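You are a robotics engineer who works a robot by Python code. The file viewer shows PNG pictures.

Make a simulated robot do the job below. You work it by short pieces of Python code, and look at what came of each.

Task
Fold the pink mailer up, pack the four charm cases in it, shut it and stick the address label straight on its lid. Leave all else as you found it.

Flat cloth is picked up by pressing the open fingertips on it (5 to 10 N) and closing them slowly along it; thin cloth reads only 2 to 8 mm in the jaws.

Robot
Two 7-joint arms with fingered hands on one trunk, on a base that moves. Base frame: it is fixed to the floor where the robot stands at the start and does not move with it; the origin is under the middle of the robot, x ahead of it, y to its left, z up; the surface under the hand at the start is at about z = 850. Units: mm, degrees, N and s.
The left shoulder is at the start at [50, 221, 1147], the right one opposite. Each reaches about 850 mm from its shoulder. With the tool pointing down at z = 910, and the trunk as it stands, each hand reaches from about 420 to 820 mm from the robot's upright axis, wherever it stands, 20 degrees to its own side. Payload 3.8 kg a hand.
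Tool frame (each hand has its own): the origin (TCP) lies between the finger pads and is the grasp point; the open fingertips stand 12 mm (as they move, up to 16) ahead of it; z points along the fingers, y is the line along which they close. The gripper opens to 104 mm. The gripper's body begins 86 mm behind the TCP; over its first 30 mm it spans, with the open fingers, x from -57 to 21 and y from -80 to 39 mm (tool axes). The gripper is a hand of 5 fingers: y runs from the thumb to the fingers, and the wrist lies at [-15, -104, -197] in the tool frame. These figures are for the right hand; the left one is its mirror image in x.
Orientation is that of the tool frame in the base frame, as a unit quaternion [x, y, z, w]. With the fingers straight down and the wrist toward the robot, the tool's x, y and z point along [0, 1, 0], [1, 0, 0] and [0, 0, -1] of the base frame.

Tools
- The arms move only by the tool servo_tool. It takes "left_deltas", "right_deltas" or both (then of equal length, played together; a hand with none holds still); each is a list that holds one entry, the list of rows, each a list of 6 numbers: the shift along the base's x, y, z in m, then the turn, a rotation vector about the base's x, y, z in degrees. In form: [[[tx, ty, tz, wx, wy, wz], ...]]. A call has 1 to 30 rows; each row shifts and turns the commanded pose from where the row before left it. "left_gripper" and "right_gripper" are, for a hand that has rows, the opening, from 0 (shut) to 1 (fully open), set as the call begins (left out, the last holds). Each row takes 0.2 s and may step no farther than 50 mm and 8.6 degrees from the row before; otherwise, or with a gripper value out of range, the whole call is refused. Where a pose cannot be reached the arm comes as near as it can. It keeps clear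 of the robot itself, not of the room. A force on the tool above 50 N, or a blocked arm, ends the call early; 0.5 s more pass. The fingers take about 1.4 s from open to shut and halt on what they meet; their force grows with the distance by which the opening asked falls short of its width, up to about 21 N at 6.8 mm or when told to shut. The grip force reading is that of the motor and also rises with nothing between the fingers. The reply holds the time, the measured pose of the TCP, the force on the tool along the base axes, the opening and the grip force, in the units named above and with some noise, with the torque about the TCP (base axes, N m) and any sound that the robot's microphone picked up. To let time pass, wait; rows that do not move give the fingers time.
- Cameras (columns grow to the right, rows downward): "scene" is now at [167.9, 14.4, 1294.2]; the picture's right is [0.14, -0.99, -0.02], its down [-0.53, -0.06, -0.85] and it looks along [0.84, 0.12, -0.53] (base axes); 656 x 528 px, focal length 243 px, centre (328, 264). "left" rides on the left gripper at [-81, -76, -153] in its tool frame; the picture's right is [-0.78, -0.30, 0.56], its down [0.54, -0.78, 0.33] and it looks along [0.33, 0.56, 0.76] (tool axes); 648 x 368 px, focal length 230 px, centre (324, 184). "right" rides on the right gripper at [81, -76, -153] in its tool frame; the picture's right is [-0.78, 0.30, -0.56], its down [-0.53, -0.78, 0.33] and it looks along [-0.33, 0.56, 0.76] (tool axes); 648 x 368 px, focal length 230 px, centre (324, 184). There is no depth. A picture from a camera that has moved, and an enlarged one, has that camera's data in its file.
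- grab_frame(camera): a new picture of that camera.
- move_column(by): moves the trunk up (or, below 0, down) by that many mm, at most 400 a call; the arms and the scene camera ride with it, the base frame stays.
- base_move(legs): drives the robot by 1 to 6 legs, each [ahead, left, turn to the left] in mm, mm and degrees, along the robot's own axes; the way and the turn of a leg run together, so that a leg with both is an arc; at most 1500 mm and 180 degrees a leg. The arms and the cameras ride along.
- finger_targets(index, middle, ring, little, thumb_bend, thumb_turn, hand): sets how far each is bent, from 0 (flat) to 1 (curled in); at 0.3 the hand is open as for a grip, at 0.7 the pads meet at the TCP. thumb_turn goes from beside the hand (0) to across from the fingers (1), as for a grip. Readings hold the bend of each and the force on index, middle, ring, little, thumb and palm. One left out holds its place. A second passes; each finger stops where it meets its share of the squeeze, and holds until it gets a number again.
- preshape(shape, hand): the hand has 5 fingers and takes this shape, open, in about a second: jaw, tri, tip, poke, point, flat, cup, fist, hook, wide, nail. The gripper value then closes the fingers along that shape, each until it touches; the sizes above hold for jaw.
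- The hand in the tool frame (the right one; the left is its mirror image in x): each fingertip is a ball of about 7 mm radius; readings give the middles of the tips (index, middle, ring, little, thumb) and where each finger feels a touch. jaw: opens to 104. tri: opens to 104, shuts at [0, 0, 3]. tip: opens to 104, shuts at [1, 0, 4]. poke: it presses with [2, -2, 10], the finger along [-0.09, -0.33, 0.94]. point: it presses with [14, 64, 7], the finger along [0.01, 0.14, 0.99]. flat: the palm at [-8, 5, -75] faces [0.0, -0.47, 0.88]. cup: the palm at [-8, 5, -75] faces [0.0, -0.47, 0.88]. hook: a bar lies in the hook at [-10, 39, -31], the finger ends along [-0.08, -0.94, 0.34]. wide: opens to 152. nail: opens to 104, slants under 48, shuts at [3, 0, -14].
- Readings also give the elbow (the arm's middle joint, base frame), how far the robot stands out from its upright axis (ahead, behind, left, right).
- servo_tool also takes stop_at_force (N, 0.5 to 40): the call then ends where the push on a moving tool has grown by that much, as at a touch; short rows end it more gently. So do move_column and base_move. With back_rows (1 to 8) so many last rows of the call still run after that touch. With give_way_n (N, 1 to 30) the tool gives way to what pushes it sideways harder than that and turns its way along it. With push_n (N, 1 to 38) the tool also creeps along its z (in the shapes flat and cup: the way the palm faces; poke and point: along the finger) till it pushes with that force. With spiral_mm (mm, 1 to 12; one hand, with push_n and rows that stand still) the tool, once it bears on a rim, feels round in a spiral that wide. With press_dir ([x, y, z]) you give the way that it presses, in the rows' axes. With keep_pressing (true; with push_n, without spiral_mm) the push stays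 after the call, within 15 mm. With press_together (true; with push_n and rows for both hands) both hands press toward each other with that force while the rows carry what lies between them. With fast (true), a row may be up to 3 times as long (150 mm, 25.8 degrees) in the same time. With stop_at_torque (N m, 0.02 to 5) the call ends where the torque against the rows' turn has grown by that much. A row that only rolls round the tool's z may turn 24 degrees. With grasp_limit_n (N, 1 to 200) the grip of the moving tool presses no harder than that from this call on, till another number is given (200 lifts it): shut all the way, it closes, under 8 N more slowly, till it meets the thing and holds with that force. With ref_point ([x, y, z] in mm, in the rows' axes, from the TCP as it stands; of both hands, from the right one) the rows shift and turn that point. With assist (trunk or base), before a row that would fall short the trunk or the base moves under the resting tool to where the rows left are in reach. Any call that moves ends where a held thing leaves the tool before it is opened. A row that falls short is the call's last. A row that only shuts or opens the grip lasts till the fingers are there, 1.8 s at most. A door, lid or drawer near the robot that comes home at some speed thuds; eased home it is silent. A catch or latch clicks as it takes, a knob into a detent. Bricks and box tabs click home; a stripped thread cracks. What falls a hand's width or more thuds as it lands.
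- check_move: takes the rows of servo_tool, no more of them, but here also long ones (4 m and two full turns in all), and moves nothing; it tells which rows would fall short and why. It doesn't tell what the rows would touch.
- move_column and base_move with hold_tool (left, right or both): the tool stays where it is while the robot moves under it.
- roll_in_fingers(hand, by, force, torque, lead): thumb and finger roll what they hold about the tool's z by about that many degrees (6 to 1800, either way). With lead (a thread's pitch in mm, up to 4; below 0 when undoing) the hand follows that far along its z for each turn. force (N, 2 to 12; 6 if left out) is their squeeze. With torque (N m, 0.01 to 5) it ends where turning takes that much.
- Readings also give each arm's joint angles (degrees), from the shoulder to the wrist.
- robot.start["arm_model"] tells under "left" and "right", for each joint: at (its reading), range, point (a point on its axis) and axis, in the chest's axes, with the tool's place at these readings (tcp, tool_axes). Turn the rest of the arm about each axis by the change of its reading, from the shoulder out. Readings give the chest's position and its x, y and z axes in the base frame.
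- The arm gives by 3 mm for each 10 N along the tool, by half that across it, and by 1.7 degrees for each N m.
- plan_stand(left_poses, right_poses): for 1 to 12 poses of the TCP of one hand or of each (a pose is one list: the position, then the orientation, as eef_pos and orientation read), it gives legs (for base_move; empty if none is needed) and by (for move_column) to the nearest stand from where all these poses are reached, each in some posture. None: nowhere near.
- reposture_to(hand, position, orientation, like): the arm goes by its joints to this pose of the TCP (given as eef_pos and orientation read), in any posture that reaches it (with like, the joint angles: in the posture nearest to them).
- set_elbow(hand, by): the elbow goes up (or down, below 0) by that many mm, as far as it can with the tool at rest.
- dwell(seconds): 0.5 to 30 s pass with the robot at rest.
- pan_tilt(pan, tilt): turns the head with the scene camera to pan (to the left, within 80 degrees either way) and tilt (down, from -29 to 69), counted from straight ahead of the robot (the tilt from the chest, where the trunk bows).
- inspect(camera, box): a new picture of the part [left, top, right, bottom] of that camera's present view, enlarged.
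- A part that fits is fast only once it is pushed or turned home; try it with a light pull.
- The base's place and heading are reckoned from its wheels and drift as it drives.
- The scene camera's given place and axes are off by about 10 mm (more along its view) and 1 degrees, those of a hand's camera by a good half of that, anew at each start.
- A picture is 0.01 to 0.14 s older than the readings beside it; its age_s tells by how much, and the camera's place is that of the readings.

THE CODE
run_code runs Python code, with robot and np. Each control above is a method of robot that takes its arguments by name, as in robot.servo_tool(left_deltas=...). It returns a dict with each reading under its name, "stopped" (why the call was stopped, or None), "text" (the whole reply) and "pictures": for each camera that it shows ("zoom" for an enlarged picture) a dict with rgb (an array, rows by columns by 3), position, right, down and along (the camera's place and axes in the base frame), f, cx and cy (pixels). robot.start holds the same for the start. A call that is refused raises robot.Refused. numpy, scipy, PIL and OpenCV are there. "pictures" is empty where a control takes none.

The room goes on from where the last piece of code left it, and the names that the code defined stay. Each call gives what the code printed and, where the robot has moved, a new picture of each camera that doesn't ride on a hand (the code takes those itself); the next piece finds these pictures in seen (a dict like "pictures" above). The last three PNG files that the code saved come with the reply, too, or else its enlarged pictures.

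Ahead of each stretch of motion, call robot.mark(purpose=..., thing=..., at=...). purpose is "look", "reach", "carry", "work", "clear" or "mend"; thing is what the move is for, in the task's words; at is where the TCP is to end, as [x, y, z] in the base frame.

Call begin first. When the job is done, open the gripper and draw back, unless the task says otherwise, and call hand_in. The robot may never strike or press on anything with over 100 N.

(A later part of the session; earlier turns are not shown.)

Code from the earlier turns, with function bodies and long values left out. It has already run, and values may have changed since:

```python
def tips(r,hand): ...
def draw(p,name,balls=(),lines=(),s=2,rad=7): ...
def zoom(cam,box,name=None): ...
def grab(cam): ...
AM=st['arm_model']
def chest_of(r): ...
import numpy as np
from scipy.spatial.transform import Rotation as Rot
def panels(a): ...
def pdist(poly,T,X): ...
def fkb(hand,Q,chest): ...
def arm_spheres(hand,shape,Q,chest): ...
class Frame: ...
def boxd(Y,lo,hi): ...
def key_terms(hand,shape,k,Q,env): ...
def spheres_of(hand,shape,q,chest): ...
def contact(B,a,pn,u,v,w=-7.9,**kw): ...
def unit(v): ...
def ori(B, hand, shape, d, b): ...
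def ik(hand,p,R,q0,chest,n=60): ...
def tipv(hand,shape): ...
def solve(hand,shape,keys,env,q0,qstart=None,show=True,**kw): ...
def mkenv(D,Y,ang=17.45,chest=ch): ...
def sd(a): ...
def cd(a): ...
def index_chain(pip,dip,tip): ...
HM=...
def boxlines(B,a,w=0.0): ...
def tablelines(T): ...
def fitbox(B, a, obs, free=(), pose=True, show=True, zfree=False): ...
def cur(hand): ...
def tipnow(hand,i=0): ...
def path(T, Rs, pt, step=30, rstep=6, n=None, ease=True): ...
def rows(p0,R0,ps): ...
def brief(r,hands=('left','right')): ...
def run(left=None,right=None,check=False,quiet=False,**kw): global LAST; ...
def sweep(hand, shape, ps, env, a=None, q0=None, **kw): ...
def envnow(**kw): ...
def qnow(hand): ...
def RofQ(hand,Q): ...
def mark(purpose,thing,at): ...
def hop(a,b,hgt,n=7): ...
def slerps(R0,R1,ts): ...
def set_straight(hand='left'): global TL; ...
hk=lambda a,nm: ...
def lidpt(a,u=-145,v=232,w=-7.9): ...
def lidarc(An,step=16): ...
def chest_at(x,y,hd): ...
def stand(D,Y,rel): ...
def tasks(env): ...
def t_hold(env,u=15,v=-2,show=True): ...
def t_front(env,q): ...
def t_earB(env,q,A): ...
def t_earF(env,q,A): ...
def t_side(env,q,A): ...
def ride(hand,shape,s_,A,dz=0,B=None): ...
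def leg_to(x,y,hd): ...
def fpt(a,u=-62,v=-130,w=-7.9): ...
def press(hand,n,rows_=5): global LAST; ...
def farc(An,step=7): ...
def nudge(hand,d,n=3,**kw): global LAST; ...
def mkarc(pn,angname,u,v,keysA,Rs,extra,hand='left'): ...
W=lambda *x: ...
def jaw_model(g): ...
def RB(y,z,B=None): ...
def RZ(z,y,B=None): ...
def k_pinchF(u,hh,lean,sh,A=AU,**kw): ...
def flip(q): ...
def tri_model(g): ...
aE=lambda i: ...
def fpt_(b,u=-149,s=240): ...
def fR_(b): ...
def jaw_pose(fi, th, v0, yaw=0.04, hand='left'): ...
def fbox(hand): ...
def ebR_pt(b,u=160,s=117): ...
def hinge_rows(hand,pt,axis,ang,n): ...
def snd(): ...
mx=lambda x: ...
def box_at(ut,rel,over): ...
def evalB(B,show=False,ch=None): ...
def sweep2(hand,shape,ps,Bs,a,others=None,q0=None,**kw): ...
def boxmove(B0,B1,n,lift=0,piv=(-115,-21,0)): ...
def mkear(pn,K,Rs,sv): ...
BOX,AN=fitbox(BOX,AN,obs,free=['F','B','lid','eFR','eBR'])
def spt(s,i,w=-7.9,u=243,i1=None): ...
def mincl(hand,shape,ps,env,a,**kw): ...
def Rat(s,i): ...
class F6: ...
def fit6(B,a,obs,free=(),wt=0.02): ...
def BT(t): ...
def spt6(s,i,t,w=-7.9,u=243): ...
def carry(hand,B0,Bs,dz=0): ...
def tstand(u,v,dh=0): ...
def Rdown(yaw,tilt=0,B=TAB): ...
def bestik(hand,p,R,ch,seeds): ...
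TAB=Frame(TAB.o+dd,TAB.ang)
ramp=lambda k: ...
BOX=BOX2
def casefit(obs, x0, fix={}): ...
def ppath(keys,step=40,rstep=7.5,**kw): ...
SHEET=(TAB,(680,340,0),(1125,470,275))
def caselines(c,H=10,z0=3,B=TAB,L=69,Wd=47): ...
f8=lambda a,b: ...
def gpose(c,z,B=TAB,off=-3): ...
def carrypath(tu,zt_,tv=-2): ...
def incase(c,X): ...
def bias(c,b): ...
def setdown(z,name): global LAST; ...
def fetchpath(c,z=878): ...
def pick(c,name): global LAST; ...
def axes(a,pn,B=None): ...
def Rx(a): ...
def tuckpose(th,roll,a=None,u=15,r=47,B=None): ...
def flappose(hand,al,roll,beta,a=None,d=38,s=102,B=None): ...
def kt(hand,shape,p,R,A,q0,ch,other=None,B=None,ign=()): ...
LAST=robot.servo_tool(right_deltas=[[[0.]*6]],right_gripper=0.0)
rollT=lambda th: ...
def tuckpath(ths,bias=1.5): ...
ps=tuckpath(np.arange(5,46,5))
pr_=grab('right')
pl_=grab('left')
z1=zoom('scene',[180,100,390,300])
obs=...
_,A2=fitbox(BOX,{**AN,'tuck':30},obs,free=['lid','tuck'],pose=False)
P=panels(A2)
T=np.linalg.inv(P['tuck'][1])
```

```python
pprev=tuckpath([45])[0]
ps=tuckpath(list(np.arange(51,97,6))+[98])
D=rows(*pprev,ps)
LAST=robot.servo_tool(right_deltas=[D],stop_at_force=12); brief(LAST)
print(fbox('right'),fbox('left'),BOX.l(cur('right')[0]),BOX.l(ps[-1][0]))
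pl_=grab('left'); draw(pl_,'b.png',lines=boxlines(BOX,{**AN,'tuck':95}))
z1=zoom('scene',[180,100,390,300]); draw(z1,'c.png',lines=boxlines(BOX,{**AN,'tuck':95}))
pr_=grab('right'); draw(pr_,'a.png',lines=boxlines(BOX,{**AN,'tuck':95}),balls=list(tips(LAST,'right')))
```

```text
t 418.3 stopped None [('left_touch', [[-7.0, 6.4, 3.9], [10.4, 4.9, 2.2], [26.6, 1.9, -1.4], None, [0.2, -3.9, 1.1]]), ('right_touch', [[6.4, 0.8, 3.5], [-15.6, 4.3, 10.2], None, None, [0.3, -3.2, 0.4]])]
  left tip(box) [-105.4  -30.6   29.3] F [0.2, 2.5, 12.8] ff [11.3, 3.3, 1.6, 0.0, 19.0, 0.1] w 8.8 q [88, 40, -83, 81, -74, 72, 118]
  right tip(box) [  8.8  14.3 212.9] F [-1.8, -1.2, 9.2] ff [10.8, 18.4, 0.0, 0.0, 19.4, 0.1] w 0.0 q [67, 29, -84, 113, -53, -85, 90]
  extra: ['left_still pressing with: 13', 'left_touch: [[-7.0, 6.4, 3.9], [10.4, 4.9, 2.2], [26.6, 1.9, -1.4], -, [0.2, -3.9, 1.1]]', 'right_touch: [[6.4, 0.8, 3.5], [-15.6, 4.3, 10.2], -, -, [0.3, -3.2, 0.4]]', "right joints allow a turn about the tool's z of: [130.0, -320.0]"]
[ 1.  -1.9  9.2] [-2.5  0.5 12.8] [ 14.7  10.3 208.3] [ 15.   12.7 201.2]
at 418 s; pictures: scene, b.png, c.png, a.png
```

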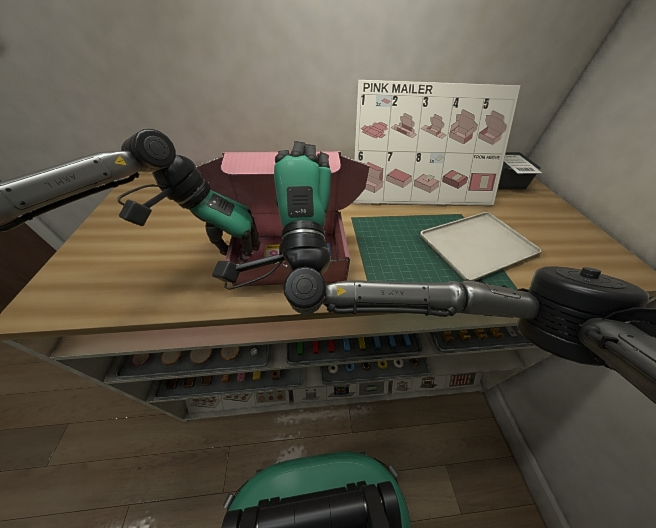

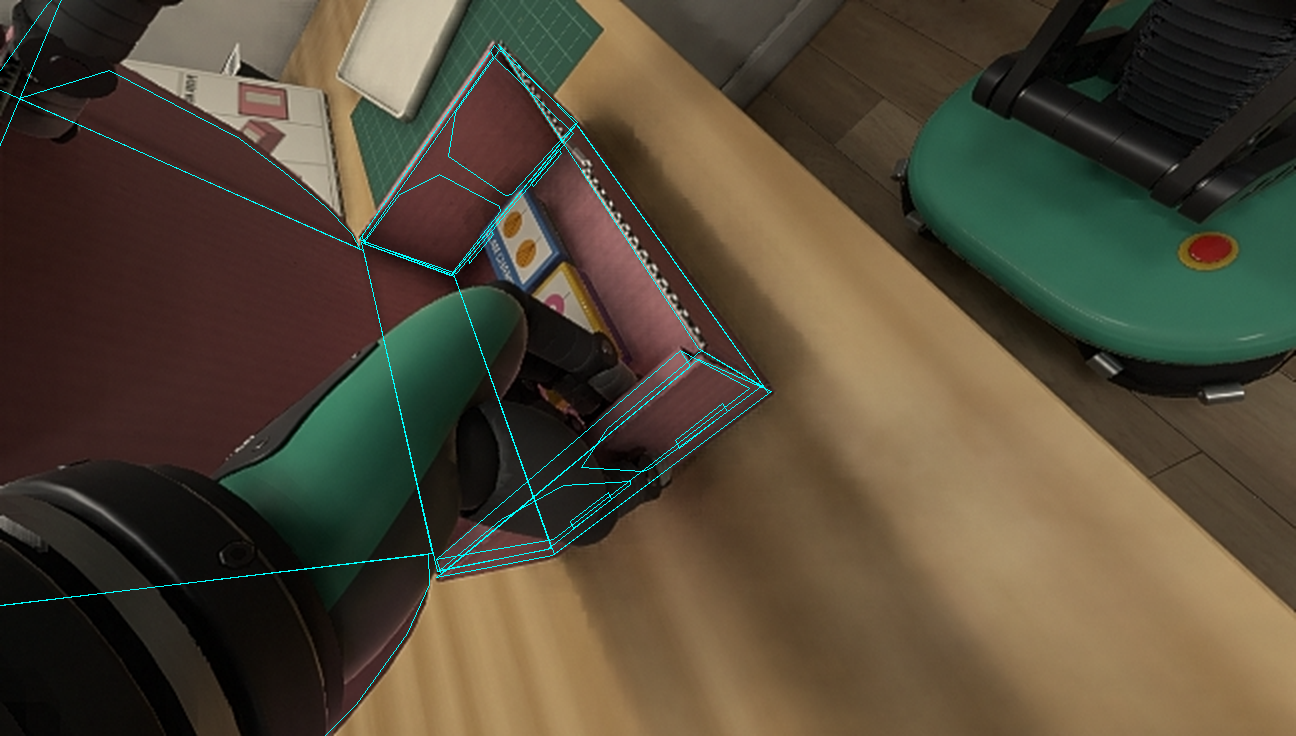

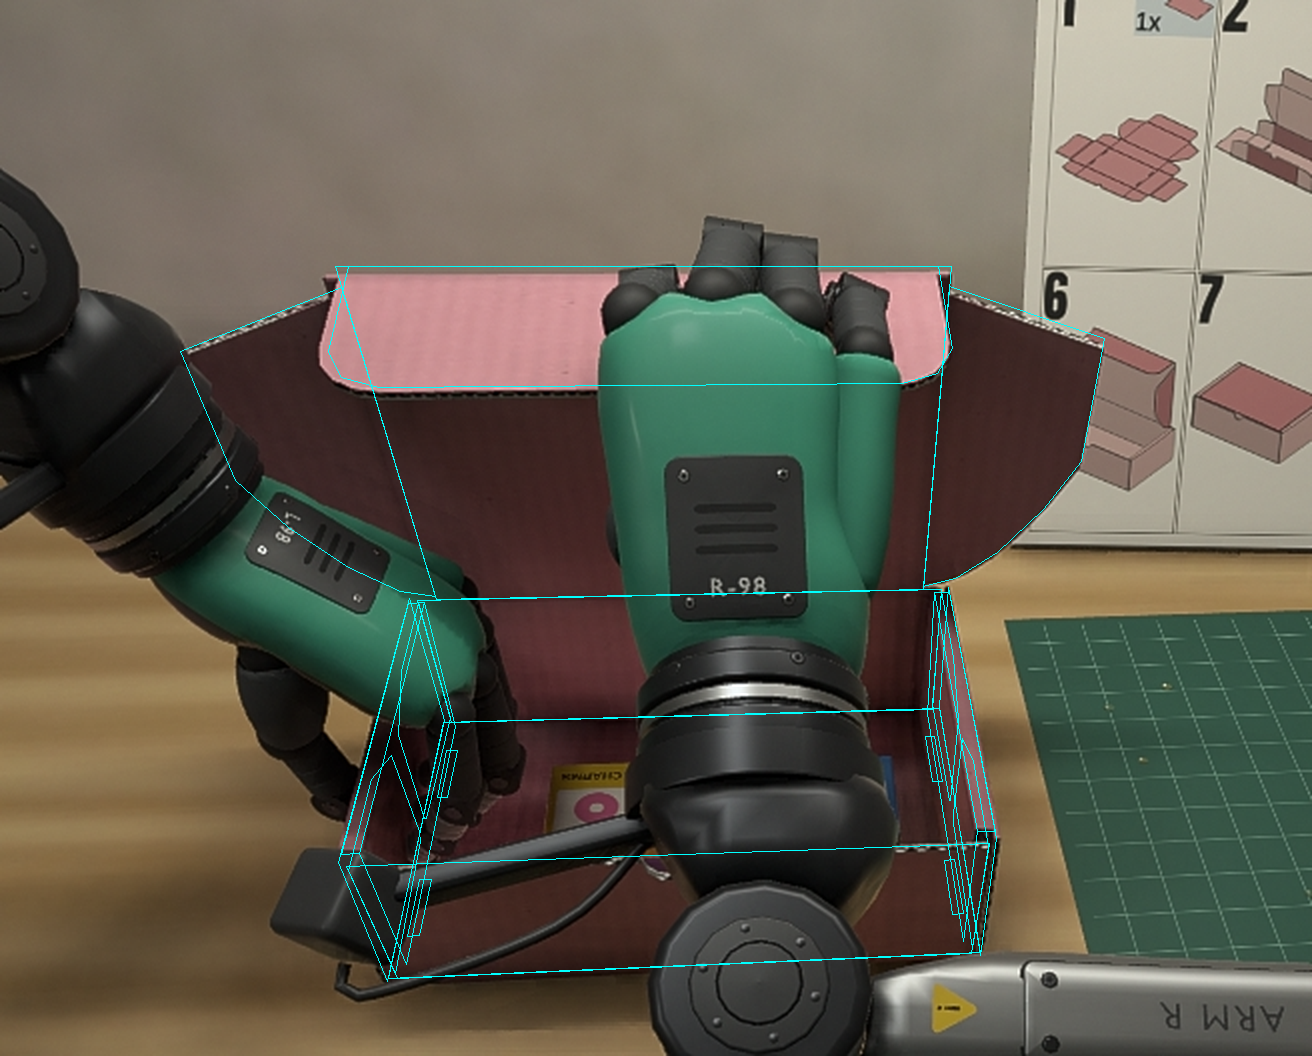

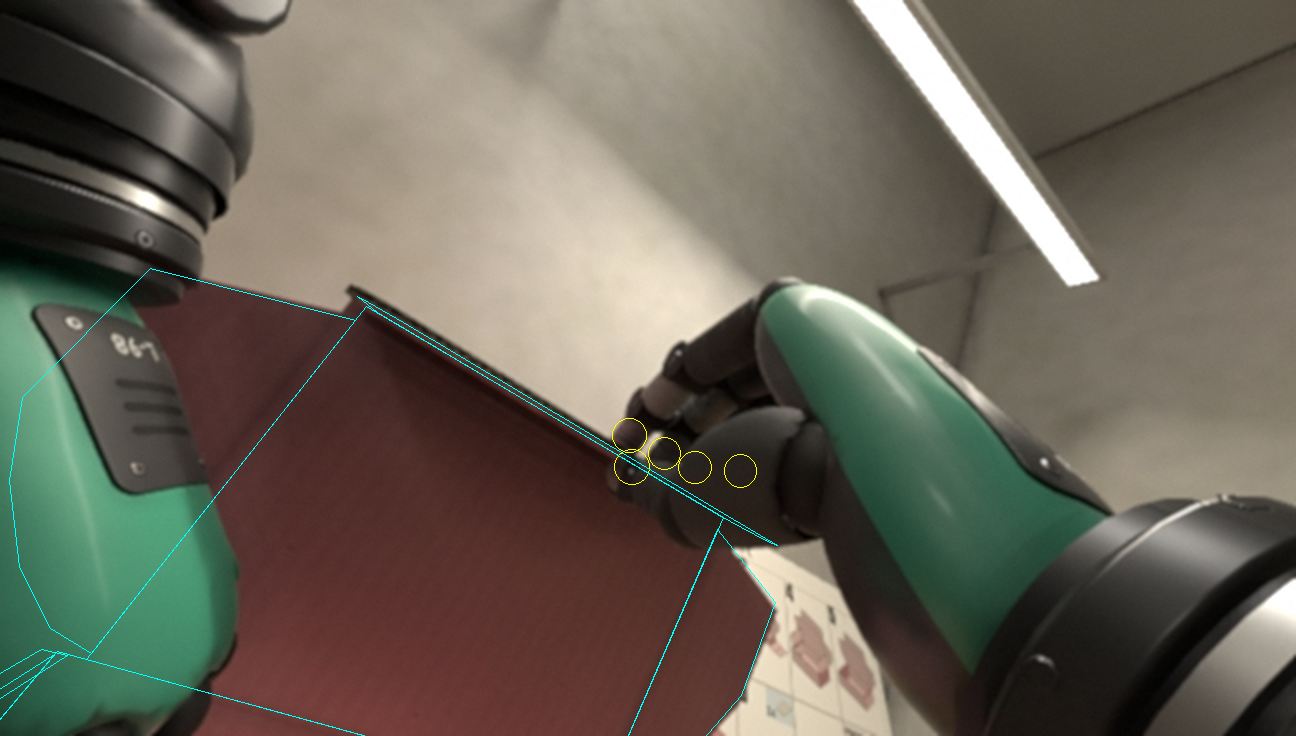

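```python
AN.update(tuck=48,lid=7.5)
FB=45; FD_,FS=37,104
def fp(hand,al,ro,lid=None,**kw): return flappose(hand,al,ro,FB,{**AN,**({} if lid is None else {'lid':lid})},d=FD_,s=FS,**kw)
ch=chest_of(LAST)
# right
pc,Rc=cur('right'); pgR,RgR,_=fp('right',0,30); ppR=pgR-RgR[:,2]*48
Rm=slerps(Rc,RgR,[0.0,0.3,0.75])
kR=[(pc,Rc),(BOX.w((18,-14,218)),Rc),(BOX.w((35,-42,226)),Rm[0]),(BOX.w((115,-42,226)),Rm[1]),(BOX.w((178,0,216)),Rm[2]),(ppR,RgR)]
pR=ppath(kR,step=[10,18,35,35,25])
env=envnow(obst=[SHEET]); print(BOX.l(ppR),BOX.l(pgR))
qsR=sweep('right','j40',pR[4:]+ppath([(ppR,RgR),(pgR,RgR)],n=5),env,a=AN)
# left
pl,Rl=cur('left'); pgL,RgL,_=fp('left',4,27); ppL=pgL-RgL[:,2]*48
lift=[(pl+BOX.R@[-3*k/5,-8*k/5,0]+[0,0,z],Rl) for k,z in enumerate([3,14,35,60,85])]
ql=qnow('left')
for p,R in lift: ql,e=ik('left',p,R,ql,ch)
qe,e=ik('left',ppL,RgL,np.array([50,50,-42,105,20,-35,85.]),ch); print(np.round(ql),np.round(qe),e)
Q=np.array([ql+(qe-ql)*t for t in np.linspace(0,1,11)])
pp_,RR_,_,_=fkb('left',Q,ch)
for q,p in zip(Q,pp_):
    clr=key_terms('left','j40',dict(P=panels(AN)),q[None],env)[2]; print(np.round(BOX.l(p)),' '.join('%s:%.0f'%x for x in sorted(clr.items(),key=lambda x:x[1])[:3]))
print(np.degrees(Rot.from_matrix(RgL@Rl.T).magnitude()))
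Rm=slerps(Rl,RgL,[0.35,0.8])
kL=[(pl,Rl),(lift[2][0],Rl),(lift[4][0],Rl),(BOX.w((-160,-25,175)),Rm[0]),(BOX.w((-182,10,205)),Rm[1]),(ppL,RgL)]
pL=ppath(kL,step=[12,25,35,30,25])
qsL=sweep('left','j40',pL[5:]+ppath([(ppL,RgL),(pgL,RgL)],n=5),env,a=AN,q0=qnow('left'))
print([np.round(q).astype(int).tolist() for q in qsL[::2]])
run(left=pL,right=pR,check=True)
```

```text
[173.   36.  200.1] [143.6  62.9 173.4]
right sweep 16 [('-ikerr', (-0.0, 15)), ('fR', (4.5, 14)), ('tuck', (24.5, 0)), ('lid', (26.0, 15)), ('sR', (80.8, 15)), ('tR', (80.8, 15))] q end [34, 45, -28, 118, 12, -44, 86]
[ 79.  36. -56.  84. -86.  91. 125.] [ 33.  51. -19. 119.  32. -42.  74.] 2.6795670752718445e-13
[-116.  -30.  119.] tuck:11 iL:34 tL:34
[-57. -32. 143.] tuck:-2 lid:49 tL:59
[-16. -32. 187.] tuck:1 lid:49 fL:82
[  1. -26. 239.] tuck:8 lid:71 fL:98
[ -5. -12. 289.] tuck:14 lid:77 fL:105
[-30.   8. 326.] tuck:38 lid:91 fL:114
[-67.  30. 341.] tuck:51 lid:97 fL:109
[-106.   50.  333.] tuck:52 lid:86 fL:94
[-139.   61.  302.] tuck:45 lid:62 fL:69
[-162.   56.  256.] fL:38 tuck:40 lid:44
[-172.   34.  201.] fL:19 lid:62 tuck:66
122.11987392432194
left sweep 23 [('-ikerr', (-198.2, 14)), ('tuck', (5.7, 1)), ('fL', (16.8, 22)), ('lid', (34.3, 2)), ('chest', (38.2, 22)), ('tL', (38.4, 0))] q end [35, -23, 23, 113, -164, 69, 172]
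[[92, 42, -76, 84, -73, 80, 124], [87, 47, -67, 88, -72, 77, 133], [80, 53, -58, 91, -71, 71, 141], [71, 58, -49, 96, -72, 63, 151], [64, 63, -43, 101, -73, 54, 162], [60, 68, -43, 106, -76, 41, 172], [70, 74, -58, 110, -83, 26, 172], [49, 67, -34, 113, -113, 29, 172], [39, -23, 28, 119, -162, 80, 172], [38, -23, 27, 118, -164, 77, 172], [36, -23, 25, 116, -164, 72, 172], [35, -23, 23, 113, -164, 69, 172]]
rows 23 max step {'left': (np.float64(27.6), np.float64(7.4)), 'right': (np.float64(33.8), np.float64(6.9))}
['every row is in reach']
at 418 s; pictures: scene
```

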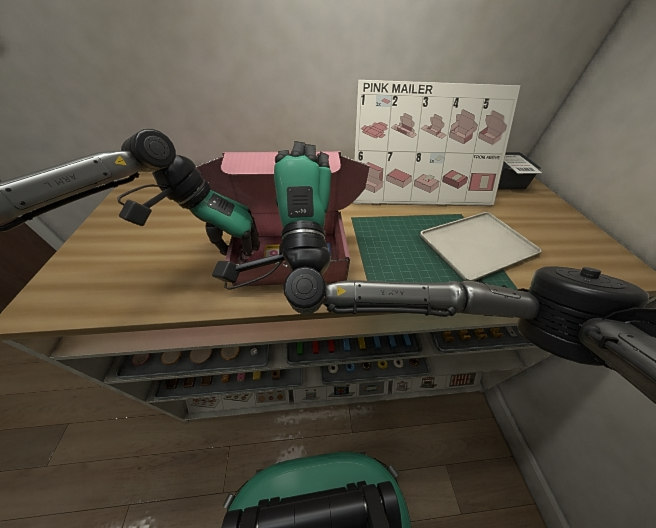

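```python
Rm=slerps(Rl,RgL,[0.08,0.4,0.82])
kL=[(pl,Rl),(BOX.w((-117,-32,55)),Rl),(BOX.w((-120,-44,96)),Rl),(BOX.w((-145,-45,118)),Rm[0]),(BOX.w((-178,-30,165)),Rm[1]),(BOX.w((-186,10,202)),Rm[2]),(ppL,RgL)]
pL=ppath(kL,step=[12,22,28,35,30,25])
def handcl(hand,shape,ps,A,ign=()):
    S=HM[shape].copy()
    if hand=='left': S[:,0]*=-1
    w={}
    for i,(p,R) in enumerate(ps):
        Y=BOX.l(S[:,:3]@R.T+p)
        for nm,(poly,T) in panels(A(i) if callable(A) else A).items():
            if nm in ign: continue
            d=(pdist(poly,T,Y)-S[:,3]).min()
            if d<w.get(nm,(1e9,))[0]: w[nm]=(round(float(d),1),i)
        d=(Y[:,2]+0.9-S[:,3]).min()
        if d<w.get('table',(1e9,))[0]: w['table']=(round(float(d),1),i)
    return sorted(w.items(),key=lambda x:x[1])[:5]
print(len(pL),handcl('left','j40',pL[1:]+ppath([(ppL,RgL),(pgL,RgL)],n=5),AN))
fold=[(0,30,7.5),(30,15,7.5),(60,-8,7.5),(95,-30,7.5),(95,-30,22),(95,-30,37)]
tailL=[fp('left',*k)[:2] for k in fold]; tailR=[fp('right',*k)[:2] for k in fold]
pRn=pR+[pR[-1]]*(len(pL)-len(pR))
r=robot.check_move(left_deltas=[rows(*cur('left'),pL+tailL)],right_deltas=[rows(*cur('right'),pRn+tailR)]); print(r['text'][:900])
for k in fold[3:]: print(k,handcl('right','j0',[fp('right',*k)[:2]],fp('right',*k)[2],ign=('fR',)))
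```

```text
22 [('fL', (6.7, 24)), ('tL', (8.1, 2)), ('iL', (8.1, 2)), ('eFL', (11.6, 1)), ('sL', (14.5, 1))]
every row is in reach
left fingertips at the last pose, as now bent (base frame): [[496.0, 334.0, 980.0], [492.0, 333.0, 963.0], [486.0, 331.0, 946.0], [474.0, 335.0, 932.0], [488.0, 316.0, 976.0]]
right fingertips at the last pose, as now bent (base frame): [[519.0, 117.0, 981.0], [517.0, 117.0, 962.0], [511.0, 115.0, 949.0], [501.0, 106.0, 935.0], [511.0, 127.0, 977.0]]
(95, -30, 7.5) [('lid', (22.7, 0)), ('tuck', (35.9, 0)), ('sR', (63.2, 0)), ('tR', (63.2, 0)), ('iR', (63.3, 0))]
(95, -30, 22) [('lid', (22.7, 0)), ('tuck', (35.9, 0)), ('tR', (40.4, 0)), ('sR', (40.5, 0)), ('iR', (40.6, 0))]
(95, -30, 37) [('sR', (13.6, 0)), ('tR', (13.6, 0)), ('iR', (14.2, 0)), ('eFR', (15.5, 0)), ('lid', (22.7, 0))]
at 418 s; pictures: scene
```

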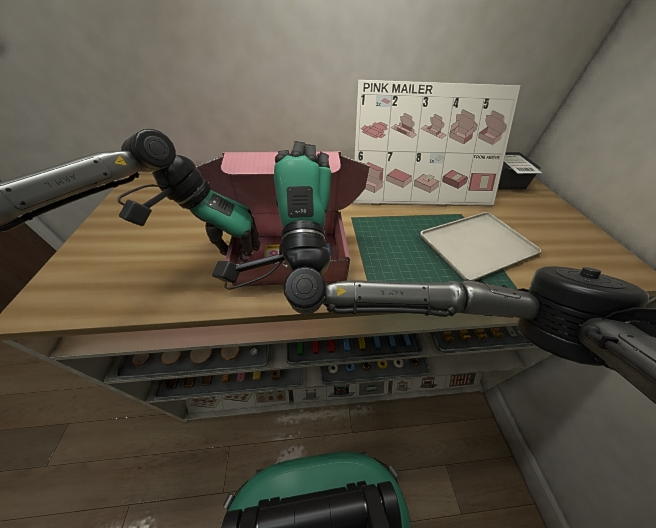

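```python
pR=[(p+[0,0,7*min(1,(k+1)/2)],R) for k,(p,R) in enumerate(pR)]
DR=rows(*cur('right'),pR); DL=rows(*cur('left'),[(p+[0,0,7*min(1,(k+1)/2)],R) for k,(p,R) in enumerate(pL)])
mark('clear','tuck of the lid',pR[4][0])
LAST=robot.servo_tool(right_deltas=[[[0,0,0.003,0,0,0]]+[list(np.array(DR[0])-[0,0,0.003,0,0,0])]+DR[1:5]],right_gripper=0.42); brief(LAST)
assert not LAST['stopped']
rest=DR[5:]; n=len(DL)+1
# the right hand takes the same time as the left
pRr=ppath([cur('right'),kR[3],kR[4],kR[5]],step=[35,35,25],n=n-4)
mark('reach','lid flaps',pgR)
LAST=robot.servo_tool(left_deltas=[[[0,0,0.002,0,0,0]]+[list(np.array(DL[0])-[0,0,0.002,0,0,0])]+DL[1:]],right_deltas=[rows(*cur('right'),pRr)+[[0.]*6]*4],left_gripper=0.4); brief(LAST)
print(BOX.l(cur('left')[0]),BOX.l(ppL),BOX.l(cur('right')[0]),BOX.l(ppR))
pl_=grab('left'); draw(pl_,'b.png',lines=boxlines(BOX,AN),balls=list(tips(LAST,'left')))
z1=zoom('scene',[170,100,410,300]); draw(z1,'c.png',lines=boxlines(BOX,AN))
pr_=grab('right'); draw(pr_,'a.png',lines=boxlines(BOX,AN),balls=list(tips(LAST,'right')))
```

```text
t 420.0 stopped None [('left_touch', [[-7.9, 5.8, 3.8], [10.7, 5.4, 1.5], [27.5, 1.7, -0.6], None, [0.3, -3.9, 0.9]])]
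  left tip(box) [-104.6  -31.4   29.5] F [-2.3, 0.9, 12.1] ff [12.0, 3.7, 1.7, 0.1, 18.7, 0.0] w 8.6 q [88, 40, -83, 81, -74, 72, 118]
  right tip(box) [ 21.2 -23.  252.7] F [-0.3, 0.4, -0.4] ff [0.1, 0.0, 0.0, 0.0, 0.0, 0.0] w 45.4 q [66, 32, -84, 124, -52, -90, 84]
  extra: ['left_still pressing with: 13', 'left_touch: [[-7.9, 5.8, 3.8], [10.7, 5.4, 1.5], [27.5, 1.7, -0.6], -, [0.3, -3.9, 0.9]]', "right joints allow a turn about the tool's z of: [110.0, -330.0]"]
t 426.5 stopped None []
  left tip(box) [-179.1   45.4  216.1] F [-0.6, 1.4, -0.1] ff [0.0, 0.0, 0.1, 0.0, 0.0, 0.0] w 40.3 q [40, -21, 29, 117, -154, 86, 172]
  right tip(box) [177.7  62.4 215.9] F [0.6, 0.3, 0.0] ff [0.1, 0.1, 0.1, 0.0, 0.1, 0.1] w 44.8 q [65, 72, -62, 126, 10, -40, 119]
  extra: ['left hand out of reach, approached as far as the arm can: row 22 (row 22: joint 2, 7 at its end (1 is at the shoulder); short by 8.0 mm and 6.0 degrees)', "left joints allow a turn about the tool's z of: [360.0, 0.0]", "right joints allow a turn about the tool's z of: [120.0, -350.0]"]
[-181.9   21.6  201.2] [-172.1   33.5  200.7] [173.4  36.2 200.9] [173.   36.  200.1]
at 426 s; pictures: scene, b.png, c.png, a.png
```

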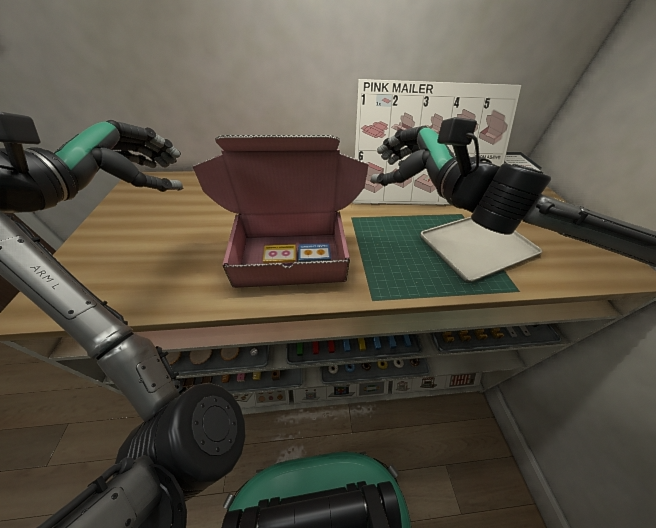

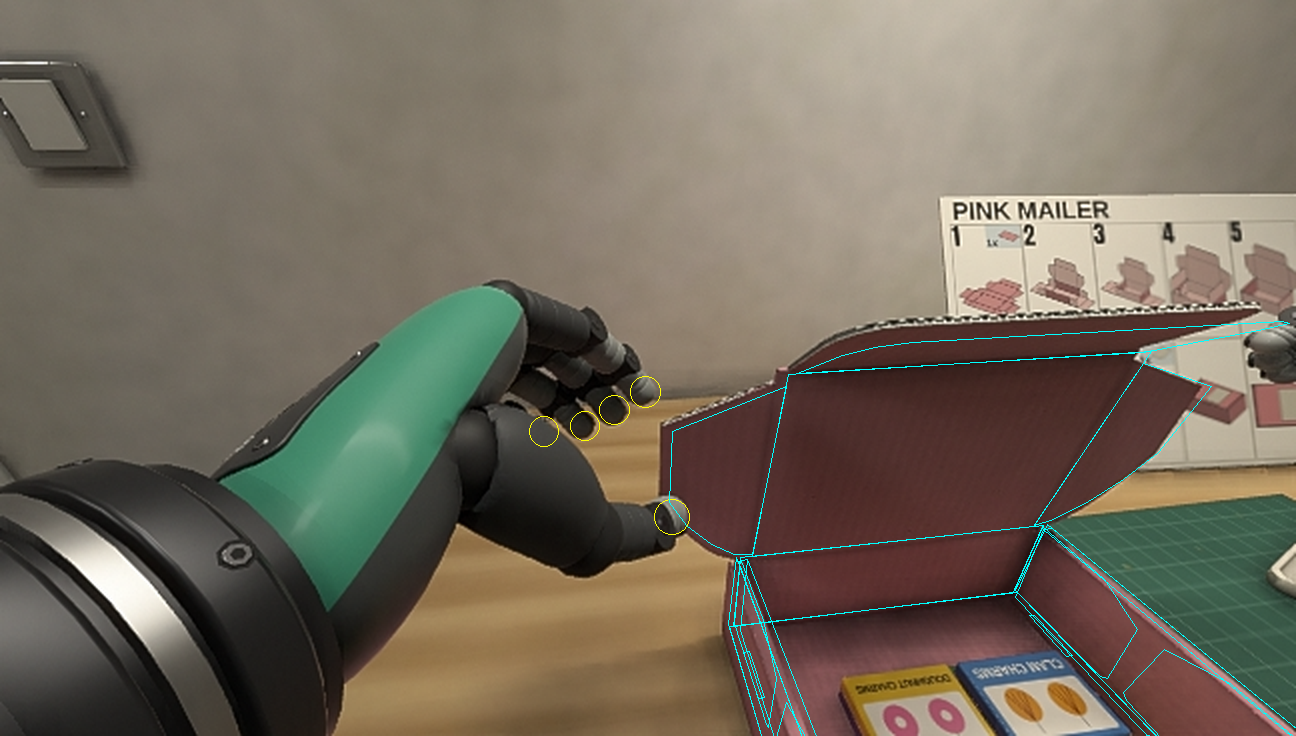

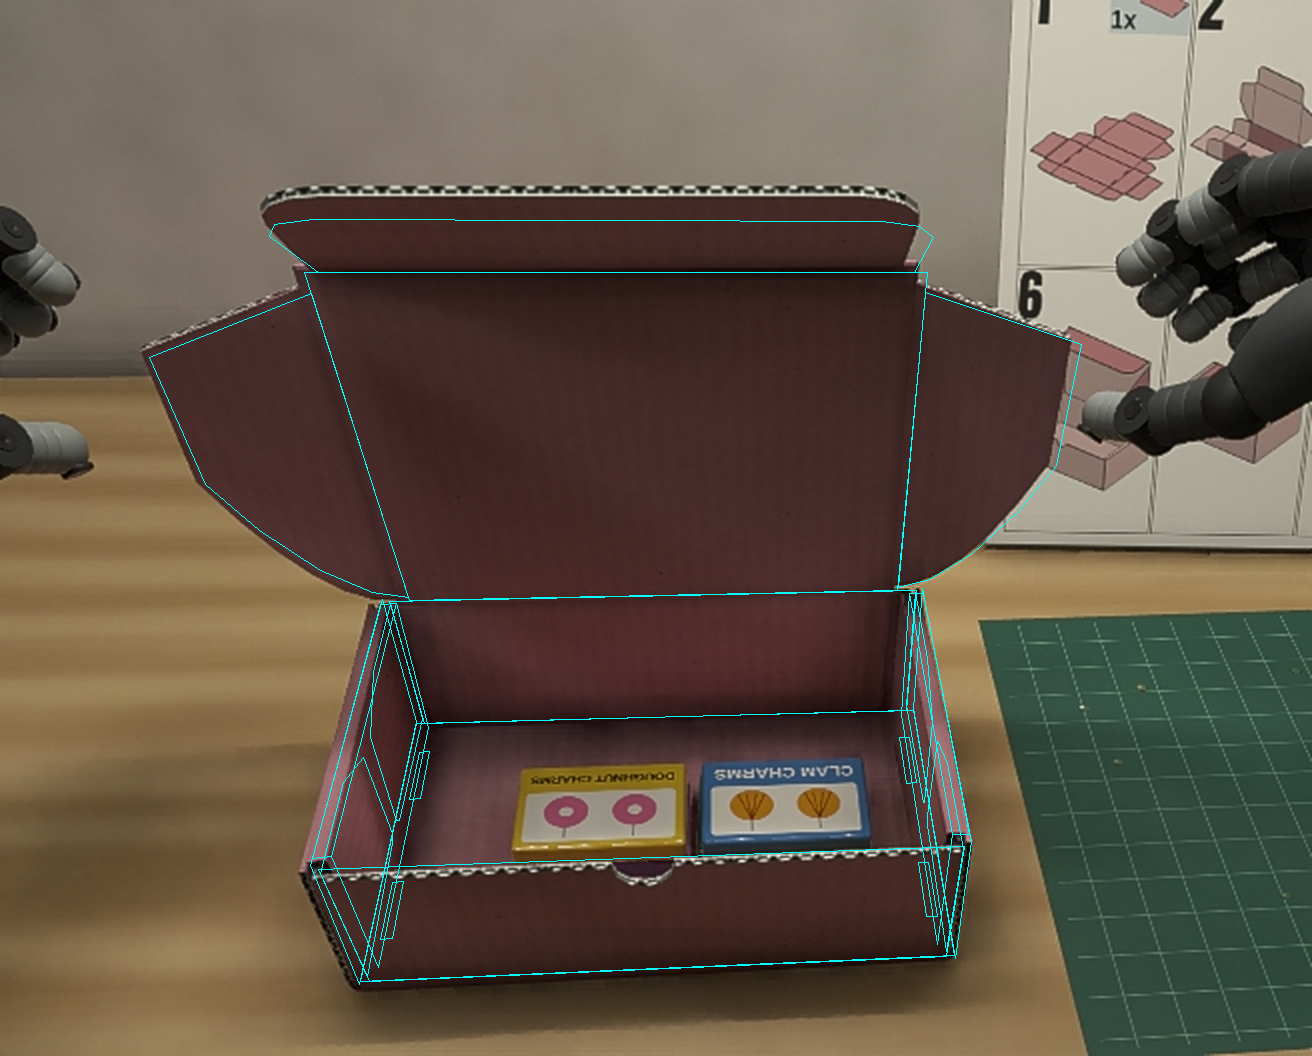

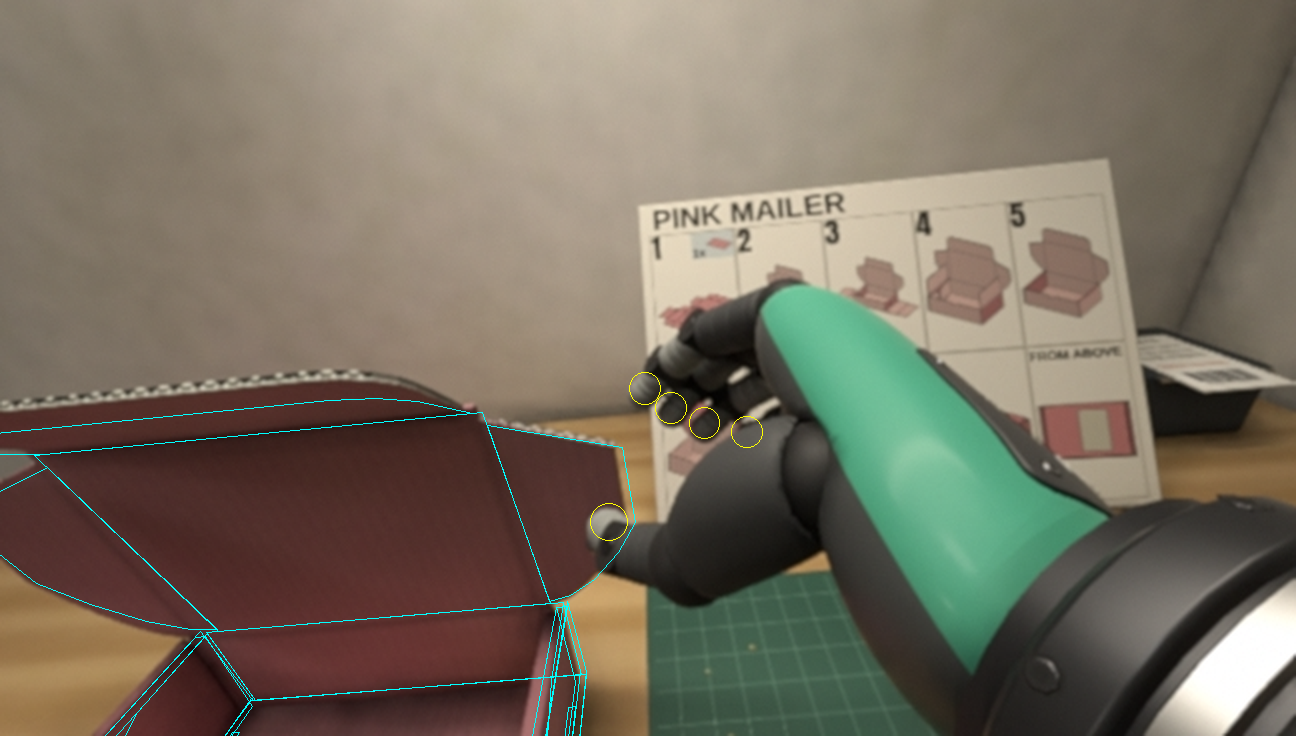

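```python
obs=[(z1,143,349,'fL',-164,260,0),(z1,1070,338,'fR',164,260,0),(pl_,662,425,'fL',-164,260,0),(pl_,1203,380,'fR',164,260,0),(pr_,614,446,'fR',164,260,0),
(z1,295,266,'lid',-104.5,287.5,0),(z1,916,263,'lid',104.5,287.5,0),(pl_,777,368,'lid',-104.5,287.5,0),(pr_,473,405,'lid',104.5,287.5,0),(z1,305,188,'tuck',-82,351,0),(z1,875,188,'tuck',82,351,0),
(z1,313,876,'F',-112.5,-143,0),(z1,962,848,'F',112.5,-143,0),(z1,356,988,'base',-116,-75,0),(z1,957,958,'base',116,-75,0),(pl_,735,557,'B',-112.5,142,0),(pl_,1046,525,'B',112.5,142,0),(pr_,562,602,'B',112.5,142,0)]
BOXn,A2=fitbox(BOX,AN,obs,free=['lid','tuck','fL','fR'])
print(BOX.l(BOXn.o),BOXn.ang-BOX.ang)
BOX=BOXn; AN.update(lid=float(A2['lid']),tuck=float(A2['tuck']),fL=float(A2['fL']),fR=float(A2['fR']))
ch=chest_of(LAST); env=envnow(obst=[SHEET]); q0=qnow('left')
pgL,RgL,_=fp('left',4,27); 
for back in (60,):
  for seed in ([45,52,-38,112,18,-38,85],[20,30,0,115,20,-45,60],[60,70,-60,115,15,-40,115]):
    qe,e=ik('left',pgL-RgL[:,2]*back,RgL,np.array(seed,float),ch,n=9); print(np.round(qe),round(e,1))
    Q=np.array([q0+(qe-q0)*t for t in np.linspace(0,1,13)]); pp_=fkb('left',Q,ch)[0]
    for q,p in zip(Q,pp_):
        clr=key_terms('left','j40',dict(P=panels(AN)),q[None],env)[2]; print('  ',np.round(BOX.l(p)),' '.join('%s:%.0f'%x for x in sorted(clr.items(),key=lambda x:x[1])[:2]))
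```

```text
box [515.5 226.1 850.9] 6.74 {'lid': 5.0, 'tuck': 44.9, 'fL': 2.4, 'fR': 3.5} res [0.4 1.2 1.6 2.6 1.4 0.9 0.3 1.6 3.2 0.4 1.1 0.3 1.  0.4 2.3 2.8 5.2 2.2]
[-2.3 -1.   0. ] 0.6399493731726738
[ 45.  64. -33. 120.  34. -40.  88.] 0.0
   [-181.   24.  202.] fL:26 chest:57
   [-171.   29.  283.] tuck:61 chest:68
   [-152.   14.  355.] tuck:85 chest:86
   [-131.  -13.  412.] chest:106 tuck:131
   [-115.  -44.  455.] chest:129 table:143
   [-106.  -68.  484.] table:149 chest:152
   [-104.  -77.  500.] table:159 chest:173
   [-107.  -68.  502.] table:172 chest:172
   [-113.  -43.  486.] tuck:178 chest:179
   [-120.   -8.  448.] tuck:163 chest:194
   [-132.   25.  386.] tuck:105 lid:151
   [-151.   42.  303.] tuck:44 lid:79
   [-179.   33.  210.] fL:29 lid:69
[ 29.  36.  -6. 120.  36. -55.  58.] 0.0
   [-181.   24.  202.] fL:26 chest:57
   [-179.   31.  270.] chest:60 tuck:65
   [-176.   22.  336.] chest:66 tuck:86
   [-179.    1.  394.] chest:75 tuck:131
   [-189.  -22.  440.] chest:86 table:153
   [-208.  -39.  471.] chest:99 table:156
   [-230.  -42.  487.] chest:114 table:161
   [-251.  -29.  485.] chest:129 table:166
   [-262.   -3.  463.] chest:145 table:170
   [-259.   28.  422.] chest:162 table:174
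   [-241.   52.  362.] tuck:147 fL:159
   [-212.   56.  288.] fL:84 tuck:89
   [-179.   33.  210.] fL:29 lid:69
[ 67.  72. -59. 120.  29. -34. 103.] 0.0
   [-181.   24.  202.] fL:26 chest:57
   [-158.   28.  302.] tuck:56 chest:76
   [-120.    6.  385.] chest:100 tuck:100
   [-80. -31. 443.] chest:125 table:129
   [-45. -72. 480.] table:132 chest:151
   [ -21. -103.  499.] table:140 chest:146
   [  -7. -118.  505.] chest:138 table:154
   [  -2. -111.  500.] chest:139 tuck:171
   [ -7. -83. 480.] chest:149 tuck:161
   [-23. -42. 440.] tuck:155 chest:168
   [-57.   2. 380.] tuck:97 lid:155
   [-110.   31.  300.] tuck:21 lid:77
   [-179.   33.  210.] fL:29 lid:69
at 426 s; pictures: none, as the robot has not moved
```

```python
from scipy.optimize import minimize
ppL=pgL-RgL[:,2]*52
qe,e=ik('left',ppL,RgL,np.array([45,52,-38,112,18,-38,85.]),ch,n=9)
rg=np.array(AM['left']['range']); Pn=panels(AN)
def segs(q1,n=9): return np.vstack([[q0+(q1-q0)*t for t in np.linspace(0,1,n)],[q1+(qe-q1)*t for t in np.linspace(0,1,n)[1:]]])
def allcl(hand,shape,Q,P_=None):
    X,rad,p,R,_=arm_spheres(hand,shape,Q,ch); Y=BOX.l(X.reshape(-1,3)); d=np.full(len(Y),1e9)
    for nm,(poly,T) in (P_ or Pn).items(): d=np.minimum(d,pdist(poly,T,Y))
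    d=(d.reshape(X.shape[:2])-rad).min(1); t=(boxd(TAB.l(X),(0,0,-28),(1300,565,0))-rad).min(1); c=(boxd((X-ch[0])@ch[1],(-100,-130,-350),(130,130,260))-rad).min(1)
    return d,t,c,p,R
def cost(q1):
    Q=segs(q1); d,t,c,p,R=allcl('left','j40',Q); need=np.r_[20,35,[45]*(len(Q)-4),35,15]
    rot=np.degrees((Rot.from_matrix(R[1:])*Rot.from_matrix(R[:-1]).inv()).magnitude()).sum()
    return np.linalg.norm(np.diff(p,axis=0),axis=1).sum()+rot*1.0+np.abs(q1-q0).max()+np.abs(qe-q1).max()+(np.maximum(need-d,0)**2).sum()*0.3+(np.maximum(70-t,0)**2).sum()*0.3+(np.maximum(55-c,0)**2).sum()*0.3+(np.maximum(rg[:,0]+12-q1,0)**2+np.maximum(q1-rg[:,1]+12,0)**2).sum()
best=None
for s_ in ([45,40,-20,120,-100,20,160],[40,60,-30,115,-60,10,150],[30,20,0,120,-120,10,160]):
    r=minimize(cost,np.array(s_,float),method='Powell',options=dict(maxfev=900))
    print(np.round(r.x),round(r.fun))
    if best is None or r.fun<best.fun: best=r
q1=best.x; d,t,c,p,R=allcl('left','j40',segs(q1))
for a in zip(BOX.l(p),d,t,c): print(np.round(a[0]),np.round(a[1:]))
print(np.round(qe))
```

```text
[  4.  40.   1. 117. -72.   4. 158.] 580
[  6.  43.   0. 115. -73.   5. 160.] 580
[  4.  44.   1. 117. -72.   4. 160.] 579
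[-181.   24.  202.] [ 26. 151.  57.]
[-200.   32.  219.] [ 52. 149.  54.]
[-209.   32.  235.] [ 59. 149.  62.]
[-210.   27.  246.] [ 65. 152.  81.]
[-208.   20.  251.] [ 70. 154. 109.]
[-205.   12.  249.] [ 73. 154. 143.]
[-206.    5.  239.] [ 74. 135. 178.]
[-211.    1.  220.] [ 76. 113. 211.]
[-223.   -0.  192.] [ 74.  91. 234.]
[-214.    9.  224.] [ 70. 103. 236.]
[-208.   19.  247.] [ 67. 118. 239.]
[-204.   30.  261.] [ 67. 134. 242.]
[-199.   40.  264.] [ 64. 150. 244.]
[-194.   47.  259.] [ 56. 166. 245.]
[-188.   51.  246.] [ 44. 182. 246.]
[-181.   48.  227.] [ 35. 199. 247.]
[-175.   37.  205.] [ 22. 184. 248.]
[ 45.  62. -33. 119.  33. -40.  87.]
at 426 s; pictures: none, as the robot has not moved
```

```python
def repost(hand,p,R,like):
    global LAST
    LAST=robot.reposture_to(hand=hand,position=[float(x) for x in p],orientation=[float(x) for x in Rot.from_matrix(R).as_quat()],like=[float(x) for x in like]); brief(LAST,[hand])
p1_,R1_=[x[0] for x in fkb('left',q1[None],ch)[:2]]
mark('mend','left arm posture for the lid flap',ppL)
repost('left',p1_,R1_,q1)
q0=qnow('left'); ch=chest_of(LAST)
d,t,c,p,R=allcl('left','j40',np.array([q0+(qe-q0)*t for t in np.linspace(0,1,11)])); print(np.round(d),np.round(BOX.l(p)).tolist())
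if d[:-1].min()>22 and not LAST['stopped']:
    repost('left',ppL,RgL,qe)
    print(BOX.l(cur('left')[0]),BOX.l(ppL))
    pl_=grab('left'); draw(pl_,'b.png',lines=boxlines(BOX,AN),balls=list(tips(LAST,'left')))
```

```text
Traceback (most recent call last):
  File "code189", line 6, in <module>
    repost('left',p1_,R1_,q1)
    ~~~~~~^^^^^^^^^^^^^^^^^^^
  File "code189", line 3, in repost
    LAST=robot.reposture_to(hand=hand,position=[float(x) for x in p],orientation=[float(x) for x in Rot.from_matrix(R).as_quat()],like=[float(x) for x in like]); brief(LAST,[hand])
Refused: it found no way there; nothing moved
at 426 s; pictures: scene
```

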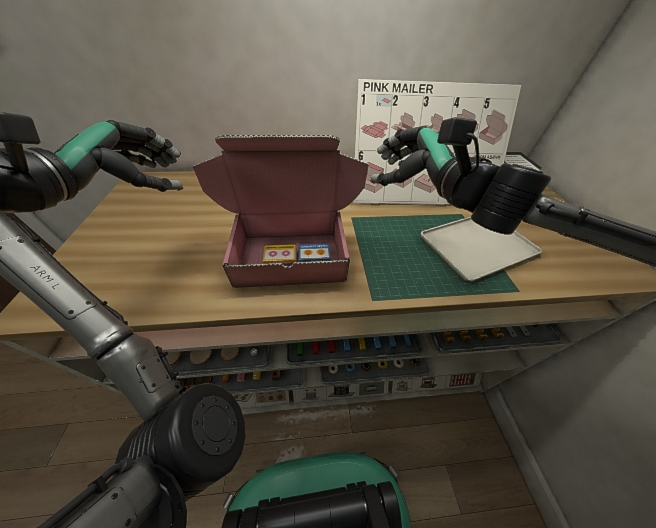

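```python
cands=[]
for j6,j7max in [(-20,150),(20,150),(-30,135)]:
    f=lambda q:cost(q)+(q[5]-j6)**2*2+max(q[6]-j7max,0)**2*2
    r=minimize(f,np.array([10,44,0,117,-72+(-j6),j6,j7max-3.]),method='Powell',options=dict(maxfev=900))
    d,t,c,p,R=allcl('left','j40',segs(r.x)); cands.append(r.x)
    print(np.round(r.x),round(cost(r.x)),np.round(d).astype(int).tolist(),round(t.min()),round(c.min()),np.round(BOX.l(p[::2])).astype(int).tolist())
print(robot.check_move(left_deltas=[rows(*cur('left'),[(p1_,R1_)])])['text'][:600])
print(robot.check_move(left_deltas=[rows(*cur('left'),[(ppL,RgL)])])['text'][:600])
```

```text
[ -8.  62.   4. 126. -54. -19. 150.] 631 [26, 65, 85, 102, 114, 120, 119, 113, 114, 103, 91, 79, 67, 54, 43, 38, 22] 120 54 [[-181, 24, 202], [-236, 22, 248], [-238, -6, 279], [-234, -23, 271], [-254, -22, 201], [-251, 6, 214], [-237, 28, 216], [-210, 40, 211], [-175, 37, 205]]
[  3.  48.   5. 113. -43.  20. 130.] 594 [26, 46, 61, 70, 79, 84, 83, 81, 81, 77, 73, 68, 63, 55, 45, 37, 22] 89 54 [[-181, 24, 202], [-197, 20, 228], [-194, -3, 238], [-199, -21, 226], [-224, -20, 181], [-210, 11, 239], [-199, 36, 260], [-186, 48, 245], [-175, 37, 205]]
[ -8.  60.  -0. 129. -59. -29. 135.] 685 [26, 64, 86, 104, 116, 120, 117, 110, 117, 106, 93, 80, 67, 54, 44, 34, 22] 115 53 [[-181, 24, 202], [-235, 25, 257], [-232, -3, 293], [-229, -22, 280], [-255, -26, 198], [-251, 4, 201], [-235, 27, 201], [-208, 39, 200], [-175, 37, 205]]
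left hand would fall short: row 1 (row 1: the arm would meet the robot's body; short by 52.0 mm and 28.0 degrees; another posture of the arm reaches the last pose; with assist the robot looks for a place from which the rows are in reach)
left fingertips at the last pose, as now bent (base frame): [[505.0, 453.0, 1067.0], [510.0, 465.0, 1055.0], [513.0, 480.0, 1045.0], [510.0, 498.0, 1041.0], [475.0, 434.0, 1021.0]]
left hand would fall short: row 1 (row 1: joint 2, 7 at its end (1 is at the shoulder); short by 14.0 mm and 12.0 degrees; another posture of the arm reaches the last pose; with assist the robot looks for a place from which the rows are in reach)
left fingertips at the last pose, as now bent (base frame): [[557.0, 411.0, 1069.0], [555.0, 423.0, 1056.0], [551.0, 437.0, 1047.0], [545.0, 455.0, 1045.0], [510.0, 388.0, 1044.0]]
at 426 s; pictures: scene
```

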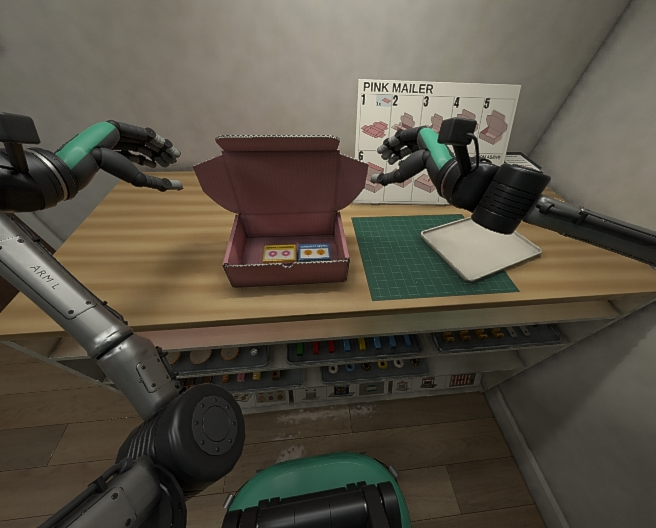

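```python
cands=[]
for j1,j6,j7max in [(35,20,150),(35,-18,150),(25,20,140)]:
    f=lambda q:cost(q)+(q[5]-j6)**2*2+max(q[6]-j7max,0)**2*2+max(j1-q[0],0)**2*3
    r=minimize(f,np.array([j1,55,-25,117,-50,j6,j7max-3.]),method='Powell',options=dict(maxfev=1000))
    d,t,c,p,R=allcl('left','j40',segs(r.x)); cands.append(r.x)
    print(np.round(r.x),round(cost(r.x)),np.round(d).astype(int).tolist(),round(t.min()),np.round(c[:4]),np.round(BOX.l(p[::2])).astype(int).tolist())
```

```text
[ 34.  45. -12. 100. -68.  20. 150.] 681 [26, 49, 61, 56, 53, 52, 54, 62, 53, 80, 94, 99, 99, 90, 71, 42, 22] 145 [ 57.  67.  85. 109.] [[-181, 24, 202], [-174, 45, 270], [-156, 47, 301], [-160, 52, 296], [-207, 70, 262], [-199, 64, 318], [-201, 68, 326], [-195, 68, 284], [-175, 37, 205]]
[ 34.  40. -20. 105. -79. -17. 150.] 751 [26, 53, 69, 80, 89, 91, 89, 89, 88, 96, 99, 95, 84, 66, 45, 30, 22] 144 [ 57.  66.  81. 102.] [[-181, 24, 202], [-176, 56, 302], [-152, 58, 358], [-155, 64, 358], [-211, 87, 304], [-217, 85, 312], [-215, 85, 293], [-200, 73, 254], [-175, 37, 205]]
[ 24.  42.  -5. 104. -64.  20. 140.] 636 [26, 48, 53, 61, 60, 59, 60, 50, 45, 62, 83, 87, 86, 79, 63, 40, 22] 134 [57. 62. 76. 96.] [[-181, 24, 202], [-182, 39, 254], [-170, 37, 277], [-175, 36, 270], [-211, 49, 233], [-200, 51, 296], [-197, 60, 310], [-190, 63, 275], [-175, 37, 205]]
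at 426 s; pictures: none, as the robot has not moved
```

```python
done=False
for q1 in (cands[2],cands[0],cands[1]):
    p1_,R1_=[x[0] for x in fkb('left',q1[None],ch)[:2]]
    try:
        mark('mend','left arm posture for the lid flap',ppL); repost('left',p1_,R1_,q1); done=True; break
    except robot.Refused as e: print('refused',e)
if done:
    q0=qnow('left'); ch=chest_of(LAST)
    d,t,c,p,R=allcl('left','j40',np.array([q0+(qe-q0)*t for t in np.linspace(0,1,11)])); print(np.round(d),np.round(BOX.l(p)).tolist())
    if d[:-1].min()>22 and not LAST['stopped']:
        repost('left',ppL,RgL,qe)
        print(BOX.l(cur('left')[0]),BOX.l(ppL))
    pl_=grab('left'); draw(pl_,'b.png',lines=boxlines(BOX,AN),balls=list(tips(LAST,'left')))
```

```text
refused it found no way there; nothing moved
t 429.2 stopped None []
  left tip(box) [-202.2   82.2  287.5] F [0.0, 0.0, 0.2] ff [0.0, 0.0, 0.0, 0.0, 0.0, 0.0] w 40.2 q [34, 47, -13, 100, -64, 19, 147]
[ 55.  74.  91.  97. 100.  98.  92.  78.  56.  37.  22.] [[-209.0, 70.0, 262.0], [-204.0, 67.0, 288.0], [-202.0, 65.0, 307.0], [-202.0, 66.0, 319.0], [-203.0, 67.0, 324.0], [-203.0, 69.0, 320.0], [-202.0, 71.0, 309.0], [-199.0, 70.0, 290.0], [-193.0, 65.0, 266.0], [-185.0, 54.0, 237.0], [-174.0, 37.0, 205.0]]
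t 431.9 stopped None []
  left tip(box) [-177.5   62.6  218.1] F [1.0, 0.8, 0.1] ff [0.0, 0.0, 0.0, 0.1, 0.0, 0.0] w 40.2 q [62, 70, -54, 119, 29, -35, 101]
[-174.6   37.9  204.8] [-174.5   37.3  204.9]
at 432 s; pictures: scene, b.png
```

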